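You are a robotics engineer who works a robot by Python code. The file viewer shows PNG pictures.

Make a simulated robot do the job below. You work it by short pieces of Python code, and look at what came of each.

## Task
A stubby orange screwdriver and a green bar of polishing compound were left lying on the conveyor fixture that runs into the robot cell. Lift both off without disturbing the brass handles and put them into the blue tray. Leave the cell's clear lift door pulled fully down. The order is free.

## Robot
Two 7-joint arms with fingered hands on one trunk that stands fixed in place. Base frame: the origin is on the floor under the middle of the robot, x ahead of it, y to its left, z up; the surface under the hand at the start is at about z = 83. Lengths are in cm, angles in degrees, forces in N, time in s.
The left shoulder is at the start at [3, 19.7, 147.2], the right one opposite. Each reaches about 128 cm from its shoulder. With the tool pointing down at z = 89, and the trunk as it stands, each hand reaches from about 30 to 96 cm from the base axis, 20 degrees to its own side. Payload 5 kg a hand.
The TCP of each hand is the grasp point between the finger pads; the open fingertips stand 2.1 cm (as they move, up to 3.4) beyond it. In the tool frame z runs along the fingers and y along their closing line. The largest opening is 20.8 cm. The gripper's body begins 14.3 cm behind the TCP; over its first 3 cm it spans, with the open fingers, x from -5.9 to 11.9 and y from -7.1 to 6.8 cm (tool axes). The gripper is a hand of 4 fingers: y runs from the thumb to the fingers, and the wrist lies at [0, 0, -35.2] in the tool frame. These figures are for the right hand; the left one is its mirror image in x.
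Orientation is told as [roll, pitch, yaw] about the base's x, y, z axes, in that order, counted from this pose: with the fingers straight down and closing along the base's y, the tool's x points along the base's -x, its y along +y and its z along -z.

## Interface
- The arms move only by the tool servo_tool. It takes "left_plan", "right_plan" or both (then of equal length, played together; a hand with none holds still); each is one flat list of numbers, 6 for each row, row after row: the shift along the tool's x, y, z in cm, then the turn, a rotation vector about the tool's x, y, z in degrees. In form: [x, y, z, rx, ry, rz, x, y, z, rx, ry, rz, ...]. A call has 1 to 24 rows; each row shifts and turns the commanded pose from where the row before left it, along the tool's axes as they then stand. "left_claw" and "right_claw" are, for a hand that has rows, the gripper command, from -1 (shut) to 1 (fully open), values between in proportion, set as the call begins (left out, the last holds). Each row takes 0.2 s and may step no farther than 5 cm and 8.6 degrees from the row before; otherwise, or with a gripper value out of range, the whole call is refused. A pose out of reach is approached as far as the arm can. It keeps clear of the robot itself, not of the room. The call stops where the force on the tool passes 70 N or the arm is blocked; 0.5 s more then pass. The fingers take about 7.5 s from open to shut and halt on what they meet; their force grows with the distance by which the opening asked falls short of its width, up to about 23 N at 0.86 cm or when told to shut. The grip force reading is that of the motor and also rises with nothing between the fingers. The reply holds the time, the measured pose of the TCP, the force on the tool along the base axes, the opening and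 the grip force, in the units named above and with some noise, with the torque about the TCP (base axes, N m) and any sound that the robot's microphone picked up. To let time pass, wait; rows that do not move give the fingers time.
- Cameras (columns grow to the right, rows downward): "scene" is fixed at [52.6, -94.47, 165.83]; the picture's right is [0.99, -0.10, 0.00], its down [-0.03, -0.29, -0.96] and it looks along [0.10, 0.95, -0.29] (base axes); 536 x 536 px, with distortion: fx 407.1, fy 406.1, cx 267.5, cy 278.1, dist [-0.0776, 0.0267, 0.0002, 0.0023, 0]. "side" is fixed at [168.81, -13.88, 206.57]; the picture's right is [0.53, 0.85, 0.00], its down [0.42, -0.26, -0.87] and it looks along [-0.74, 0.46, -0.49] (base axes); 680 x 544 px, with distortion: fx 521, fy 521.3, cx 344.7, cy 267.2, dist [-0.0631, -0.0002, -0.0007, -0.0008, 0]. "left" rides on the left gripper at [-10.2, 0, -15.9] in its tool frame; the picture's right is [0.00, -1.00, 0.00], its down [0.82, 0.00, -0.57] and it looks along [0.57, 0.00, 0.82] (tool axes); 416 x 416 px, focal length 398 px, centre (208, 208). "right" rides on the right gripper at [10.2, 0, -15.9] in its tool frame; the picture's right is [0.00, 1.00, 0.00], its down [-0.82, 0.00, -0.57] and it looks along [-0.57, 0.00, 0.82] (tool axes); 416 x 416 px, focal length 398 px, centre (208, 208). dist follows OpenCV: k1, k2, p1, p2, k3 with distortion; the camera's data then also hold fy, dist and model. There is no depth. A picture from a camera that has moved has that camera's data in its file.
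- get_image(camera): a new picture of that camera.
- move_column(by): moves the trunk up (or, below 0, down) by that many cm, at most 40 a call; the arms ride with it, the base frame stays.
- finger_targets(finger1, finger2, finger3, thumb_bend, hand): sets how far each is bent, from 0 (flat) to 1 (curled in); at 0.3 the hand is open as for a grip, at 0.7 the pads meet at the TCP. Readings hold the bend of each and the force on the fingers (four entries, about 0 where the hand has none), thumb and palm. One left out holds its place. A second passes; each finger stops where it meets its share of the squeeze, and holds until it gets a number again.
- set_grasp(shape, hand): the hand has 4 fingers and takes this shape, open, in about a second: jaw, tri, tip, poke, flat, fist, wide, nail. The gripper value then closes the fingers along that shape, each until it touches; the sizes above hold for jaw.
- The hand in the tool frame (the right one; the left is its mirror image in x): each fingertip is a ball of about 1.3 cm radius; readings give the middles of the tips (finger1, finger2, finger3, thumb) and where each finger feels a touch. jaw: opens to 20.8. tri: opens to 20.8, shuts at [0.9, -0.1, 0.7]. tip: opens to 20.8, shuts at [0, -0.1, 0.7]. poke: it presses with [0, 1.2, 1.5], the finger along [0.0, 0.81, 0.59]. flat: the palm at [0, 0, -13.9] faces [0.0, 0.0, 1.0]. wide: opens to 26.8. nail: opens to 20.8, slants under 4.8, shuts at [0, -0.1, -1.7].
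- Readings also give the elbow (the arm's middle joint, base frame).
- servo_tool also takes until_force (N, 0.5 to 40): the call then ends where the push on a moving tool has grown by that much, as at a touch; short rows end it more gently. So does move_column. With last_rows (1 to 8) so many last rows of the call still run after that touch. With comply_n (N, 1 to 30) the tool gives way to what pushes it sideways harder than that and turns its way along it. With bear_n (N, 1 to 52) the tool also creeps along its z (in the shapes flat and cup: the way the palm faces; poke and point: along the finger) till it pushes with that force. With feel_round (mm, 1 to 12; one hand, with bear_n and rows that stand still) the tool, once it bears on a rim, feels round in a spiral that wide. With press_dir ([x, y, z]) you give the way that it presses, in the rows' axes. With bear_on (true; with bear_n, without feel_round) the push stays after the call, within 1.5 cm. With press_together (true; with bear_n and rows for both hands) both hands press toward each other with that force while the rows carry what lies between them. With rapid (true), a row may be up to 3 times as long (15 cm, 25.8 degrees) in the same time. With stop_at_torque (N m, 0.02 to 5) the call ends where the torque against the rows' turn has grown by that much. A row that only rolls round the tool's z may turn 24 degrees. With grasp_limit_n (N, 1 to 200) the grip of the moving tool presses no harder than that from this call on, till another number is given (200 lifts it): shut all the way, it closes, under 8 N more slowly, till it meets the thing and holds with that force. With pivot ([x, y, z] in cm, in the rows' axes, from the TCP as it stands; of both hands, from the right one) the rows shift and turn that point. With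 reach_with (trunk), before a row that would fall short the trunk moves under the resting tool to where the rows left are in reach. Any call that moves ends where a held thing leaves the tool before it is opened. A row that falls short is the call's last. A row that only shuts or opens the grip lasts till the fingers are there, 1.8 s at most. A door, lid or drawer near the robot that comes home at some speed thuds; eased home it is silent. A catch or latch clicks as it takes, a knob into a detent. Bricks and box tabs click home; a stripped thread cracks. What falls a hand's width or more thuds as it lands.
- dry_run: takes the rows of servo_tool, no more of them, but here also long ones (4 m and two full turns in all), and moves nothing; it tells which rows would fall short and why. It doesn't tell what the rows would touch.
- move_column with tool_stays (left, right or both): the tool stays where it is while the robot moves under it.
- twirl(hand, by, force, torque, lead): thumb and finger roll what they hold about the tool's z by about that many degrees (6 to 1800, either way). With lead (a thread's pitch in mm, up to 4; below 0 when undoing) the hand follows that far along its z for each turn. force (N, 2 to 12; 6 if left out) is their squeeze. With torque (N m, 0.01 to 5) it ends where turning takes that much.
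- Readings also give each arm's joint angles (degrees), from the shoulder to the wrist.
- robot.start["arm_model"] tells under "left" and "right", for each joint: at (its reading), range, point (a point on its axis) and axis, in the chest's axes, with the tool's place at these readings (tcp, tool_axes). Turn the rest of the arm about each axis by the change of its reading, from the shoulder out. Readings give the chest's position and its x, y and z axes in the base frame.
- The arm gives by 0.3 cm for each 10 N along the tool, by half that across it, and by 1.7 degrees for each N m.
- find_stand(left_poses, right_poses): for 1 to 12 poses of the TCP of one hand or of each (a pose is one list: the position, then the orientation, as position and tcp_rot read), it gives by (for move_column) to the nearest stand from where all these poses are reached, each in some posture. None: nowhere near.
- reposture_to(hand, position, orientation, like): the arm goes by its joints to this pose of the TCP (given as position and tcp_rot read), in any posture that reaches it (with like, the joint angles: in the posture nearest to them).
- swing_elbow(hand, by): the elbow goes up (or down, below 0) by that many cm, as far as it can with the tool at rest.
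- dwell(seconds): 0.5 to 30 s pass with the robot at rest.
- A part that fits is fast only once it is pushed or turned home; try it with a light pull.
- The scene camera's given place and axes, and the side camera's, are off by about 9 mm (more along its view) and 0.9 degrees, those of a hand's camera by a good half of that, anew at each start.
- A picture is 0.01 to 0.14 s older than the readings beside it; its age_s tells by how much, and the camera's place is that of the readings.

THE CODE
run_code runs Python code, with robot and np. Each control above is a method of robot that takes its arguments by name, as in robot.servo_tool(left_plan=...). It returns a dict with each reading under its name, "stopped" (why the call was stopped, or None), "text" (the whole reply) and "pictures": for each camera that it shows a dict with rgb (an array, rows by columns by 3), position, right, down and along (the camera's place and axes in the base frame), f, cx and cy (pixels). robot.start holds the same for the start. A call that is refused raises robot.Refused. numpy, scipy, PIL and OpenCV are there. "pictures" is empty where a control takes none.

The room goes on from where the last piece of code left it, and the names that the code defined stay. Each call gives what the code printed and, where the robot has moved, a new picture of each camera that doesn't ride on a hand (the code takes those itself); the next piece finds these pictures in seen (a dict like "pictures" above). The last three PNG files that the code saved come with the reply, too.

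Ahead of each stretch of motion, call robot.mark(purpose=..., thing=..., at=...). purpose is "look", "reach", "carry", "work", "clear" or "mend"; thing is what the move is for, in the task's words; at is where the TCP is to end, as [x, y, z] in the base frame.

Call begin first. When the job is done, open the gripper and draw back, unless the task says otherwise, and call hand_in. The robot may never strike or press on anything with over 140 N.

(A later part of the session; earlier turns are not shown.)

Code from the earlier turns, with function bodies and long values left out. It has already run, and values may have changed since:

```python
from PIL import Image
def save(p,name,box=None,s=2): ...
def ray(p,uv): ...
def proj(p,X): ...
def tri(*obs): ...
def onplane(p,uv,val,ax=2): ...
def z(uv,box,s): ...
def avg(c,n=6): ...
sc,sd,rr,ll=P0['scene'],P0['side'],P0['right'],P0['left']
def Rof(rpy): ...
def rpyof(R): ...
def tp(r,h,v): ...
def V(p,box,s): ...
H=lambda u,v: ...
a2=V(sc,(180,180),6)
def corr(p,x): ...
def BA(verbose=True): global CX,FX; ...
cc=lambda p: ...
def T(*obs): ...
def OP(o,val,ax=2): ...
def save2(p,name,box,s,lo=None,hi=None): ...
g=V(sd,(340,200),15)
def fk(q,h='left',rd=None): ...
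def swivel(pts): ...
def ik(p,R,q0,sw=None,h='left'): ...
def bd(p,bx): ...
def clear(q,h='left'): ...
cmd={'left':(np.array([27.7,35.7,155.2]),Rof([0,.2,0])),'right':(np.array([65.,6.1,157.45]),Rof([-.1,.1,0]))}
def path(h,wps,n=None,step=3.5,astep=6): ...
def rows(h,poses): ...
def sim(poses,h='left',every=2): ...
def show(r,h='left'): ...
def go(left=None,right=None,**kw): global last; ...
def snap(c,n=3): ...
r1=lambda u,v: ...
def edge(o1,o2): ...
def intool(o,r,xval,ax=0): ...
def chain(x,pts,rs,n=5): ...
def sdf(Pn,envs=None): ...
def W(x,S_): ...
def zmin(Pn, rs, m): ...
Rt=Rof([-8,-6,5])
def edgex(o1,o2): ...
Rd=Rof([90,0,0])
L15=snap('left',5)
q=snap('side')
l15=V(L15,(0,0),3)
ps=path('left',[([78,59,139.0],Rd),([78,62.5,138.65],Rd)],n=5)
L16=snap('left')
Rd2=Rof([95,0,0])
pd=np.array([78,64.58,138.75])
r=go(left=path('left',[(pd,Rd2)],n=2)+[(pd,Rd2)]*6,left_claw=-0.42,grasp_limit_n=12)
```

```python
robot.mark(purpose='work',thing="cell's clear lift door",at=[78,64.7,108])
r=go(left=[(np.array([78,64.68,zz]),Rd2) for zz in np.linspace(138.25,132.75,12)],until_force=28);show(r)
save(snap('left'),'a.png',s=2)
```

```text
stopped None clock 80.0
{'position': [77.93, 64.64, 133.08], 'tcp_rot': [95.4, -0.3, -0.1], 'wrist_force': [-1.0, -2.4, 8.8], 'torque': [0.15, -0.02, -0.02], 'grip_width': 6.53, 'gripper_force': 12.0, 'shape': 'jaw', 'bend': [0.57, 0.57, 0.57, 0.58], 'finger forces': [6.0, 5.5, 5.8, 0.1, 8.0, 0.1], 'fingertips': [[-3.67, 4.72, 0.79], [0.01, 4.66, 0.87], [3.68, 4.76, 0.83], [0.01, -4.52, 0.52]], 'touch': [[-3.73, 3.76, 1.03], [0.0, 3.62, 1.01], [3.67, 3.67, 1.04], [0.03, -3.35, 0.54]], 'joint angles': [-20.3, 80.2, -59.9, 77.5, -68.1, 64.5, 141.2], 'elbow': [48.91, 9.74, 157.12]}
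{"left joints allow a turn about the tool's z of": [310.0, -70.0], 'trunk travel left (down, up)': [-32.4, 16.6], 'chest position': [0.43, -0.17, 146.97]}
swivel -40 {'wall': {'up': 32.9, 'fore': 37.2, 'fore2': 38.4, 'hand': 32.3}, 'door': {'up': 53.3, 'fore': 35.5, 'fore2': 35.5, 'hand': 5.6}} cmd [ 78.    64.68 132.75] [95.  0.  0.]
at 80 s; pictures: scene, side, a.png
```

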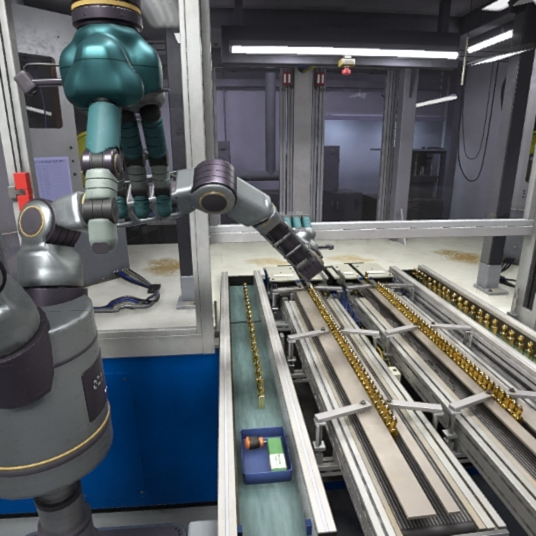

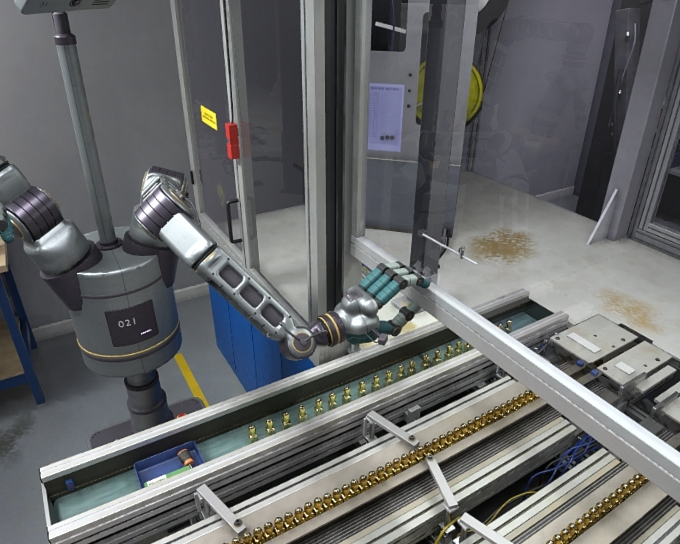

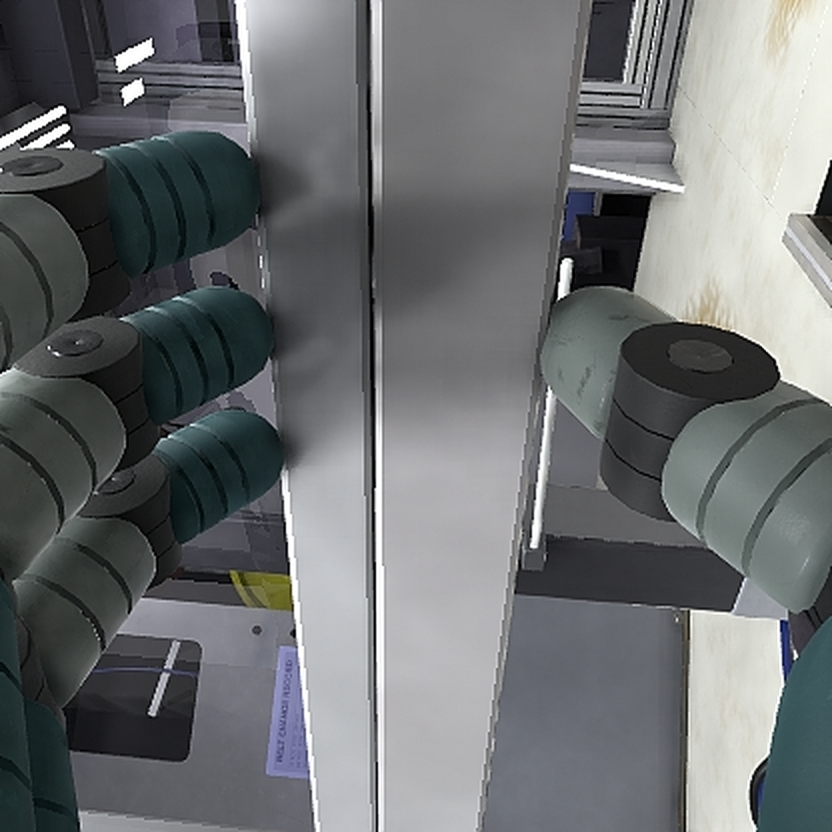

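```python
r=go(left=path('left',[([78,64.68,111],Rd2)],n=20));show(r)
if not r['stopped'] and r['left_grip_width']>6.3:
    r=go(left=path('left',[([78,64.68,106.2],Rd2)],n=16),until_force=13);show(r)
r17=r
L17=snap('left');save(L17,'a.png',s=2.5)
q=snap('side');save(q,'b.png',box=(280,260,520,460),s=5)
```

```text
stopped None clock 84.5
{'position': [77.95, 64.67, 111.35], 'tcp_rot': [95.6, -0.2, -0.1], 'wrist_force': [-2.1, -5.4, 6.3], 'torque': [0.21, -0.02, 0.0], 'grip_width': 6.58, 'gripper_force': 12.4, 'shape': 'jaw', 'bend': [0.57, 0.57, 0.57, 0.58], 'finger forces': [6.4, 5.3, 5.4, 0.1, 9.0, 0.1], 'fingertips': [[-3.67, 4.72, 0.79], [0.01, 4.66, 0.87], [3.68, 4.76, 0.83], [0.01, -4.52, 0.52]], 'touch': [[-3.72, 3.75, 1.09], [-0.01, 3.6, 0.98], [3.68, 3.72, 0.9], [-0.02, -3.27, 0.54]], 'joint angles': [-7.4, 98.3, -55.1, 57.5, -63.8, 71.0, 145.2], 'elbow': [50.31, 14.09, 139.2]}
{"left joints allow a turn about the tool's z of": [320.0, -30.0], 'trunk travel left (down, up)': [-32.4, 16.6], 'chest position': [0.45, -0.17, 147.01]}
swivel -40 {'wall': {'up': 32.9, 'fore': 35.8, 'fore2': 37.5, 'hand': 32.4}, 'door': {'up': 49.9, 'fore': 43.6, 'fore2': 43.8, 'hand': 24.6}} cmd [ 78.    64.68 111.  ] [95.  0.  0.]
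stopped stopped in row 14 (left hand): the force on the tool changed by as much as was asked; the commanded pose now lies on the row's line, as far along as the tool got clock 87.9
{'position': [78.12, 64.44, 108.33], 'tcp_rot': [95.9, -0.6, 0.1], 'wrist_force': [-3.3, -4.6, 2.7], 'torque': [0.09, -0.07, 0.04], 'grip_width': 6.55, 'gripper_force': 12.2, 'shape': 'jaw', 'bend': [0.57, 0.57, 0.56, 0.58], 'finger forces': [4.4, 4.4, 5.0, 0.0, 10.6, 0.0], 'fingertips': [[-3.74, 4.72, 0.91], [0.05, 4.87, 0.89], [3.64, 4.81, 0.83], [0.01, -4.52, 0.52]], 'touch': [[-3.72, 3.72, 1.0], [0.0, 3.72, 1.04], [3.74, 3.71, 1.01], [-0.02, -3.2, 0.66]], 'joint angles': [-4.7, 101.5, -55.0, 52.1, -63.0, 72.9, 144.6], 'elbow': [49.58, 15.26, 136.3]}
{"left joints allow a turn about the tool's z of": [310.0, -30.0], 'trunk travel left (down, up)': [-32.5, 16.5], 'chest position': [0.46, -0.15, 147.0], 'heard': 'thud', 'stopped in row 14 (left hand)': "the force on the tool changed by as much as was asked; the commanded pose now lies on the row's line, as far along as the tool got"}
swivel -40 {'wall': {'up': 32.9, 'fore': 35.1, 'fore2': 36.9, 'hand': 32.4}, 'door': {'up': 49.0, 'fore': 44.7, 'fore2': 45.1, 'hand': 27.7}} cmd [ 78.12  64.44 108.33] [95.9 -0.6  0.1]
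at 88 s; pictures: scene, side, a.png, b.png
```

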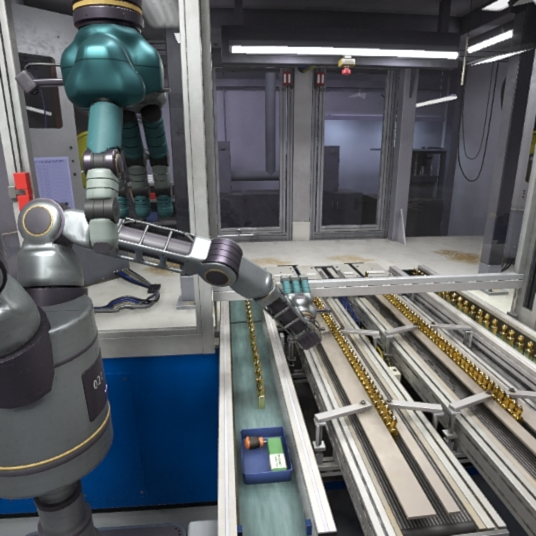

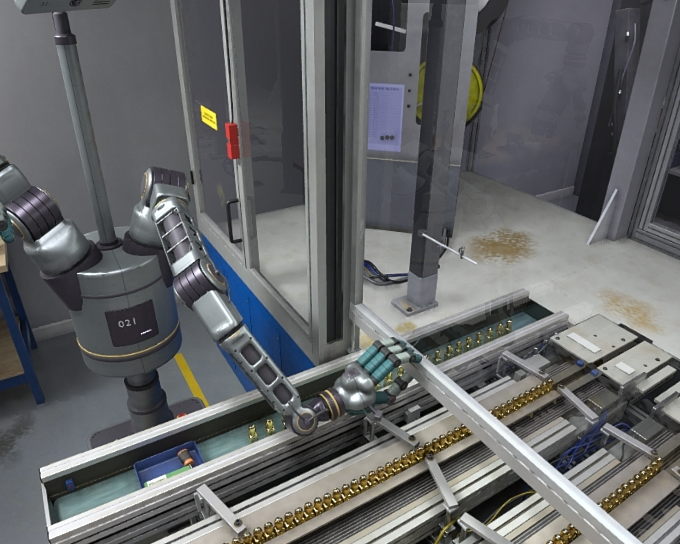

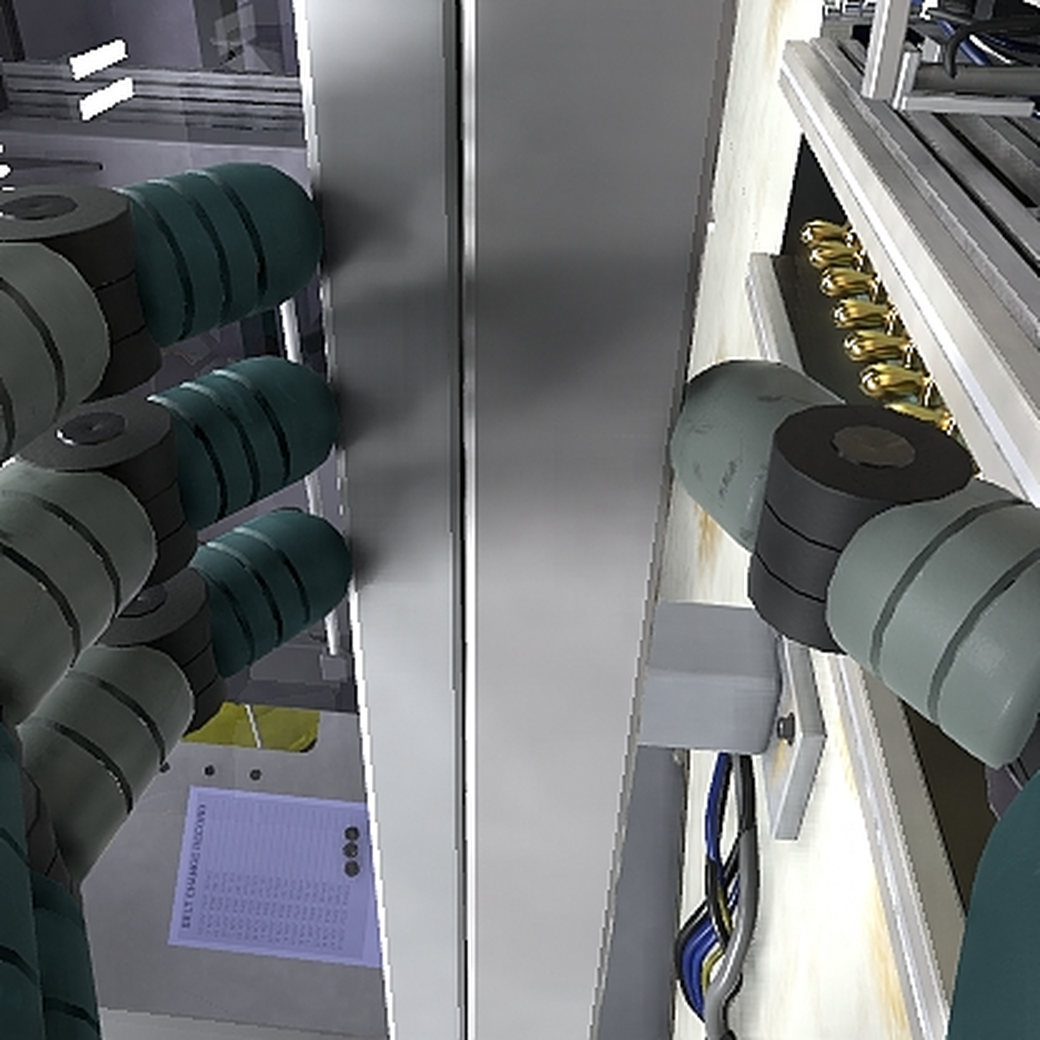

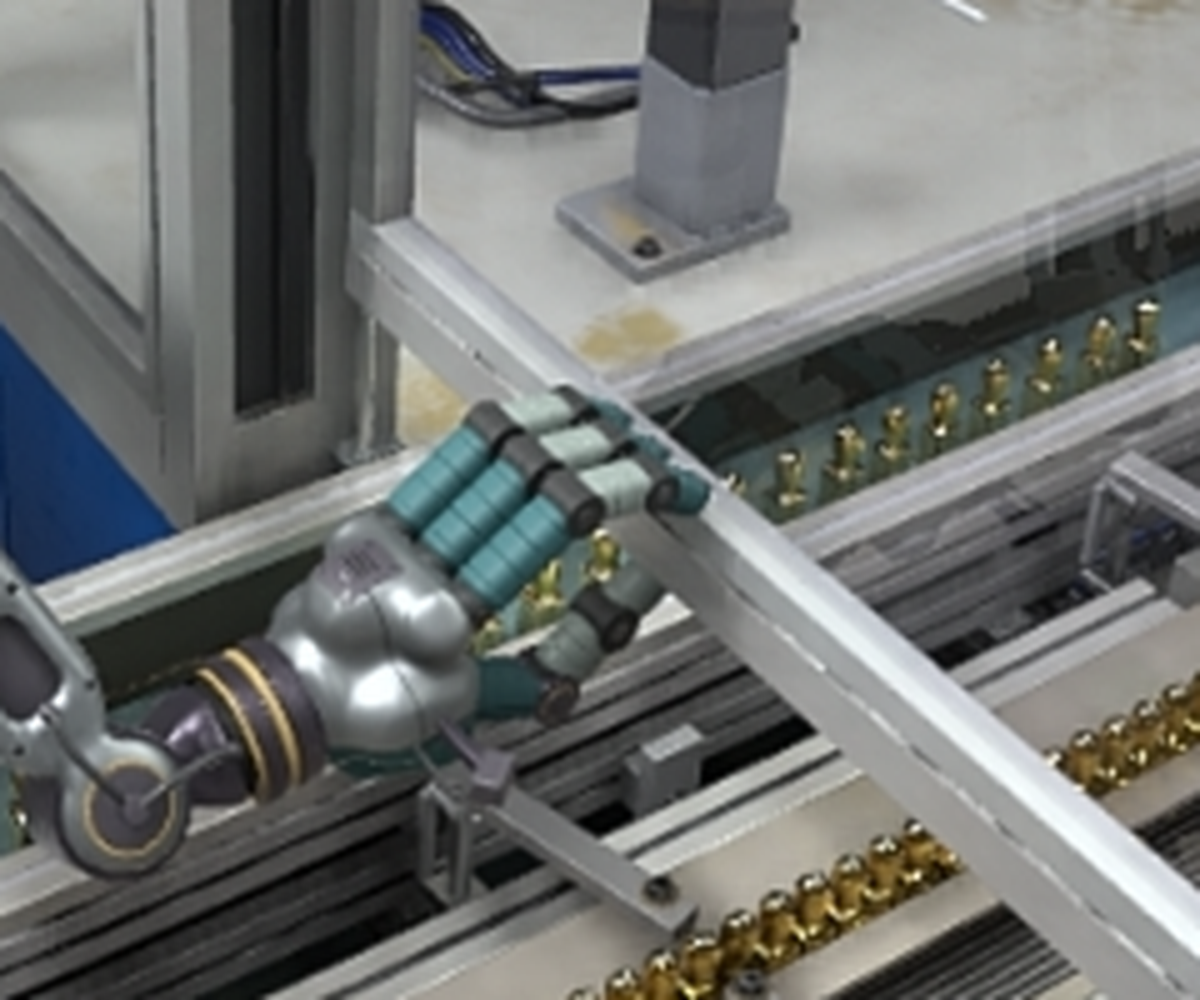

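```python
robot.mark(purpose='clear',thing="cell's clear lift door",at=[76,47,122])
p,R=cmd['left'];qd=q
r=go(left=[(p,R)]*3+path('left',[([78,61,109],Rof([94,0,0])),([77,54,115],Rof([90,0,0])),([76,47,122],Rof([85,0,0]))],n=12),left_claw=1);show(r)
SE=snap('side',5);CE=snap('scene',5);RE=snap('right')
save(SE,'a.png',s=2);save(CE,'b.png',box=(190,230,536,520),s=4)
dif=np.abs(SE['rgb'].astype(int)-sd['rgb'].astype(int)).max(2)
im=np.hstack([np.asarray(Image.fromarray(x['rgb']).crop(bx).resize((600,600),Image.LANCZOS)) for x,bx in((qd,(330,290,390,350)),(SE,(330,290,390,350)),(RE,(290,60,400,170)))]);Image.fromarray(im).save('c.png')
```

```text
stopped None clock 94.1
{'position': [75.97, 47.54, 122.06], 'tcp_rot': [84.0, 0.5, 0.0], 'wrist_force': [-0.4, 0.9, 1.1], 'torque': [0.0, 0.02, 0.05], 'grip_width': 20.75, 'gripper_force': 0.0, 'shape': 'jaw', 'bend': [0.3, 0.3, 0.3, 0.3], 'finger forces': [0.0, 0.0, 0.0, 0.0, 0.0, 0.0], 'fingertips': [[-3.72, 11.71, 0.78], [-0.08, 11.73, 0.87], [3.66, 11.68, 0.82], [-0.05, -11.95, 0.63]], 'joint angles': [-28.4, 81.2, -48.0, 80.5, -58.8, 69.3, 141.3], 'elbow': [46.43, 2.51, 158.35]}
{"left joints allow a turn about the tool's z of": [320.0, -70.0], 'trunk travel left (down, up)': [-32.4, 16.6], 'chest position': [0.48, -0.24, 147.0]}
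swivel -29 {'wall': {'up': 32.9, 'fore': 47.7, 'fore2': 49.0, 'hand': 31.8}, 'door': {'up': 57.6, 'fore': 53.1, 'fore2': 53.1, 'hand': 25.5}} cmd [ 76.  47. 122.] [85.  0.  0.]
at 94 s; pictures: scene, side, a.png, b.png, c.png
```

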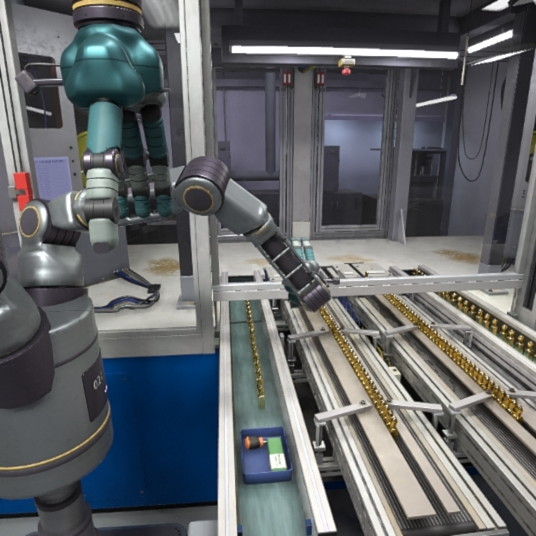

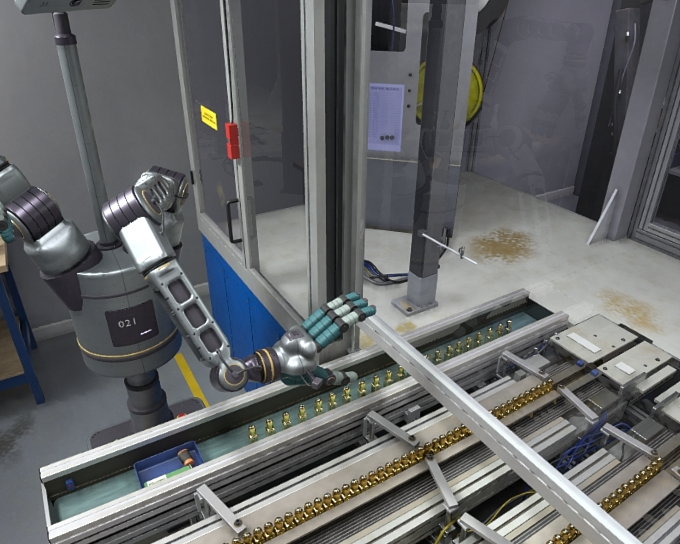

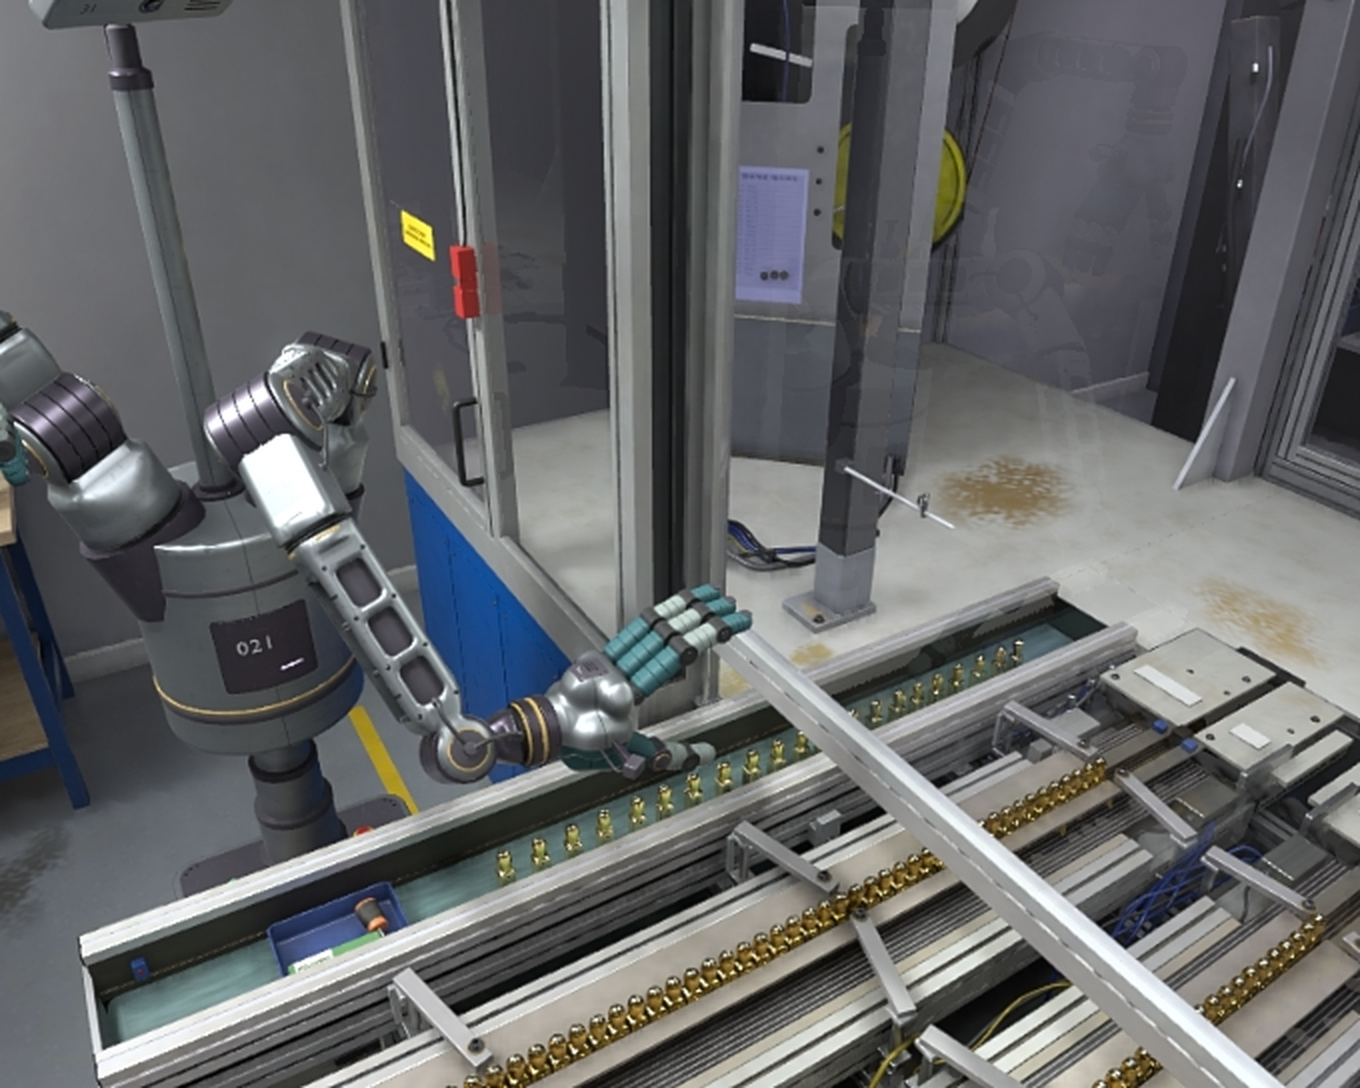

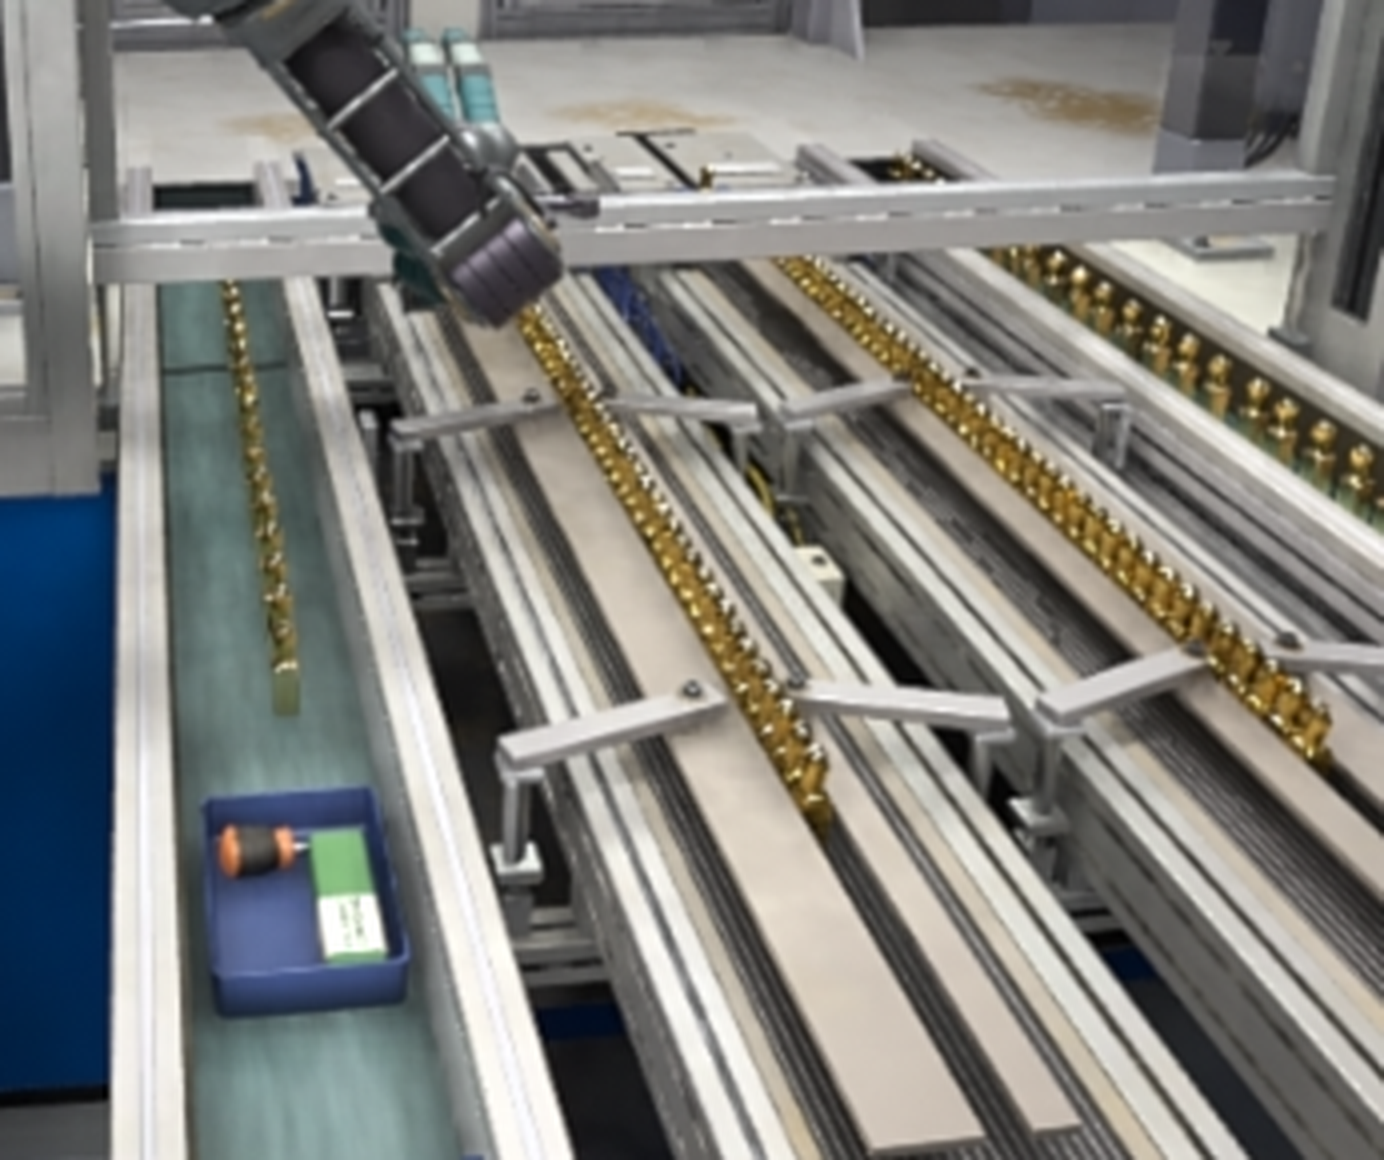

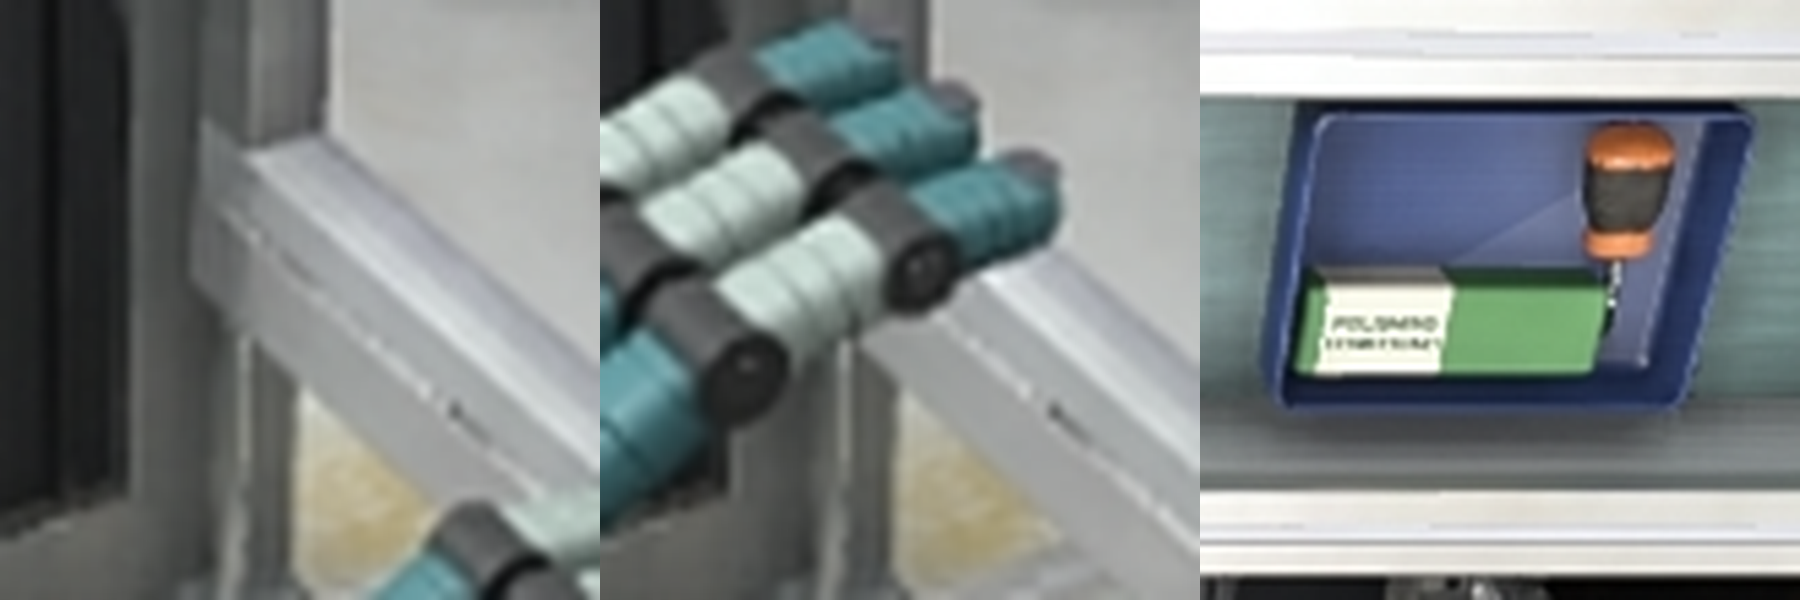

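```python
ce=V(CE,(190,230),4)
print('rail bottom',OP(ce(140,282),65.1,1),OP(ce(700,262),65.1,1),OP(ce(1300,234),65.1,1),'pin top',FX['pin'].round(1))
LE=snap('left');save(LE,'a.png',s=2.5)
```

```text
rail bottom [ 49.89  65.1  105.38] [110.01  65.1  105.08] [181.14  65.1  105.37] pin top [ 45.9  66.2 104.8]
at 94 s; pictures: a.png
```

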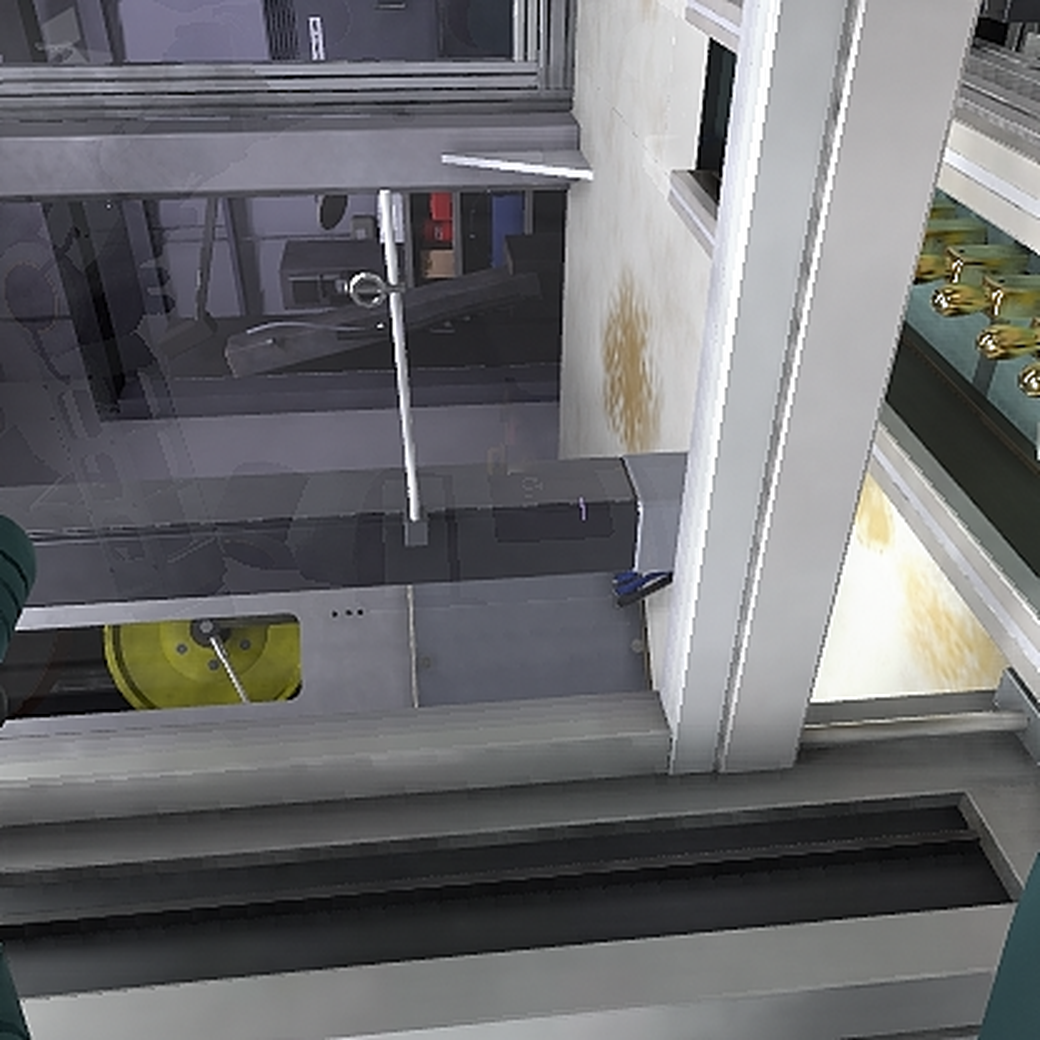

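Request:
hand_in()

```text
Handed in.
```

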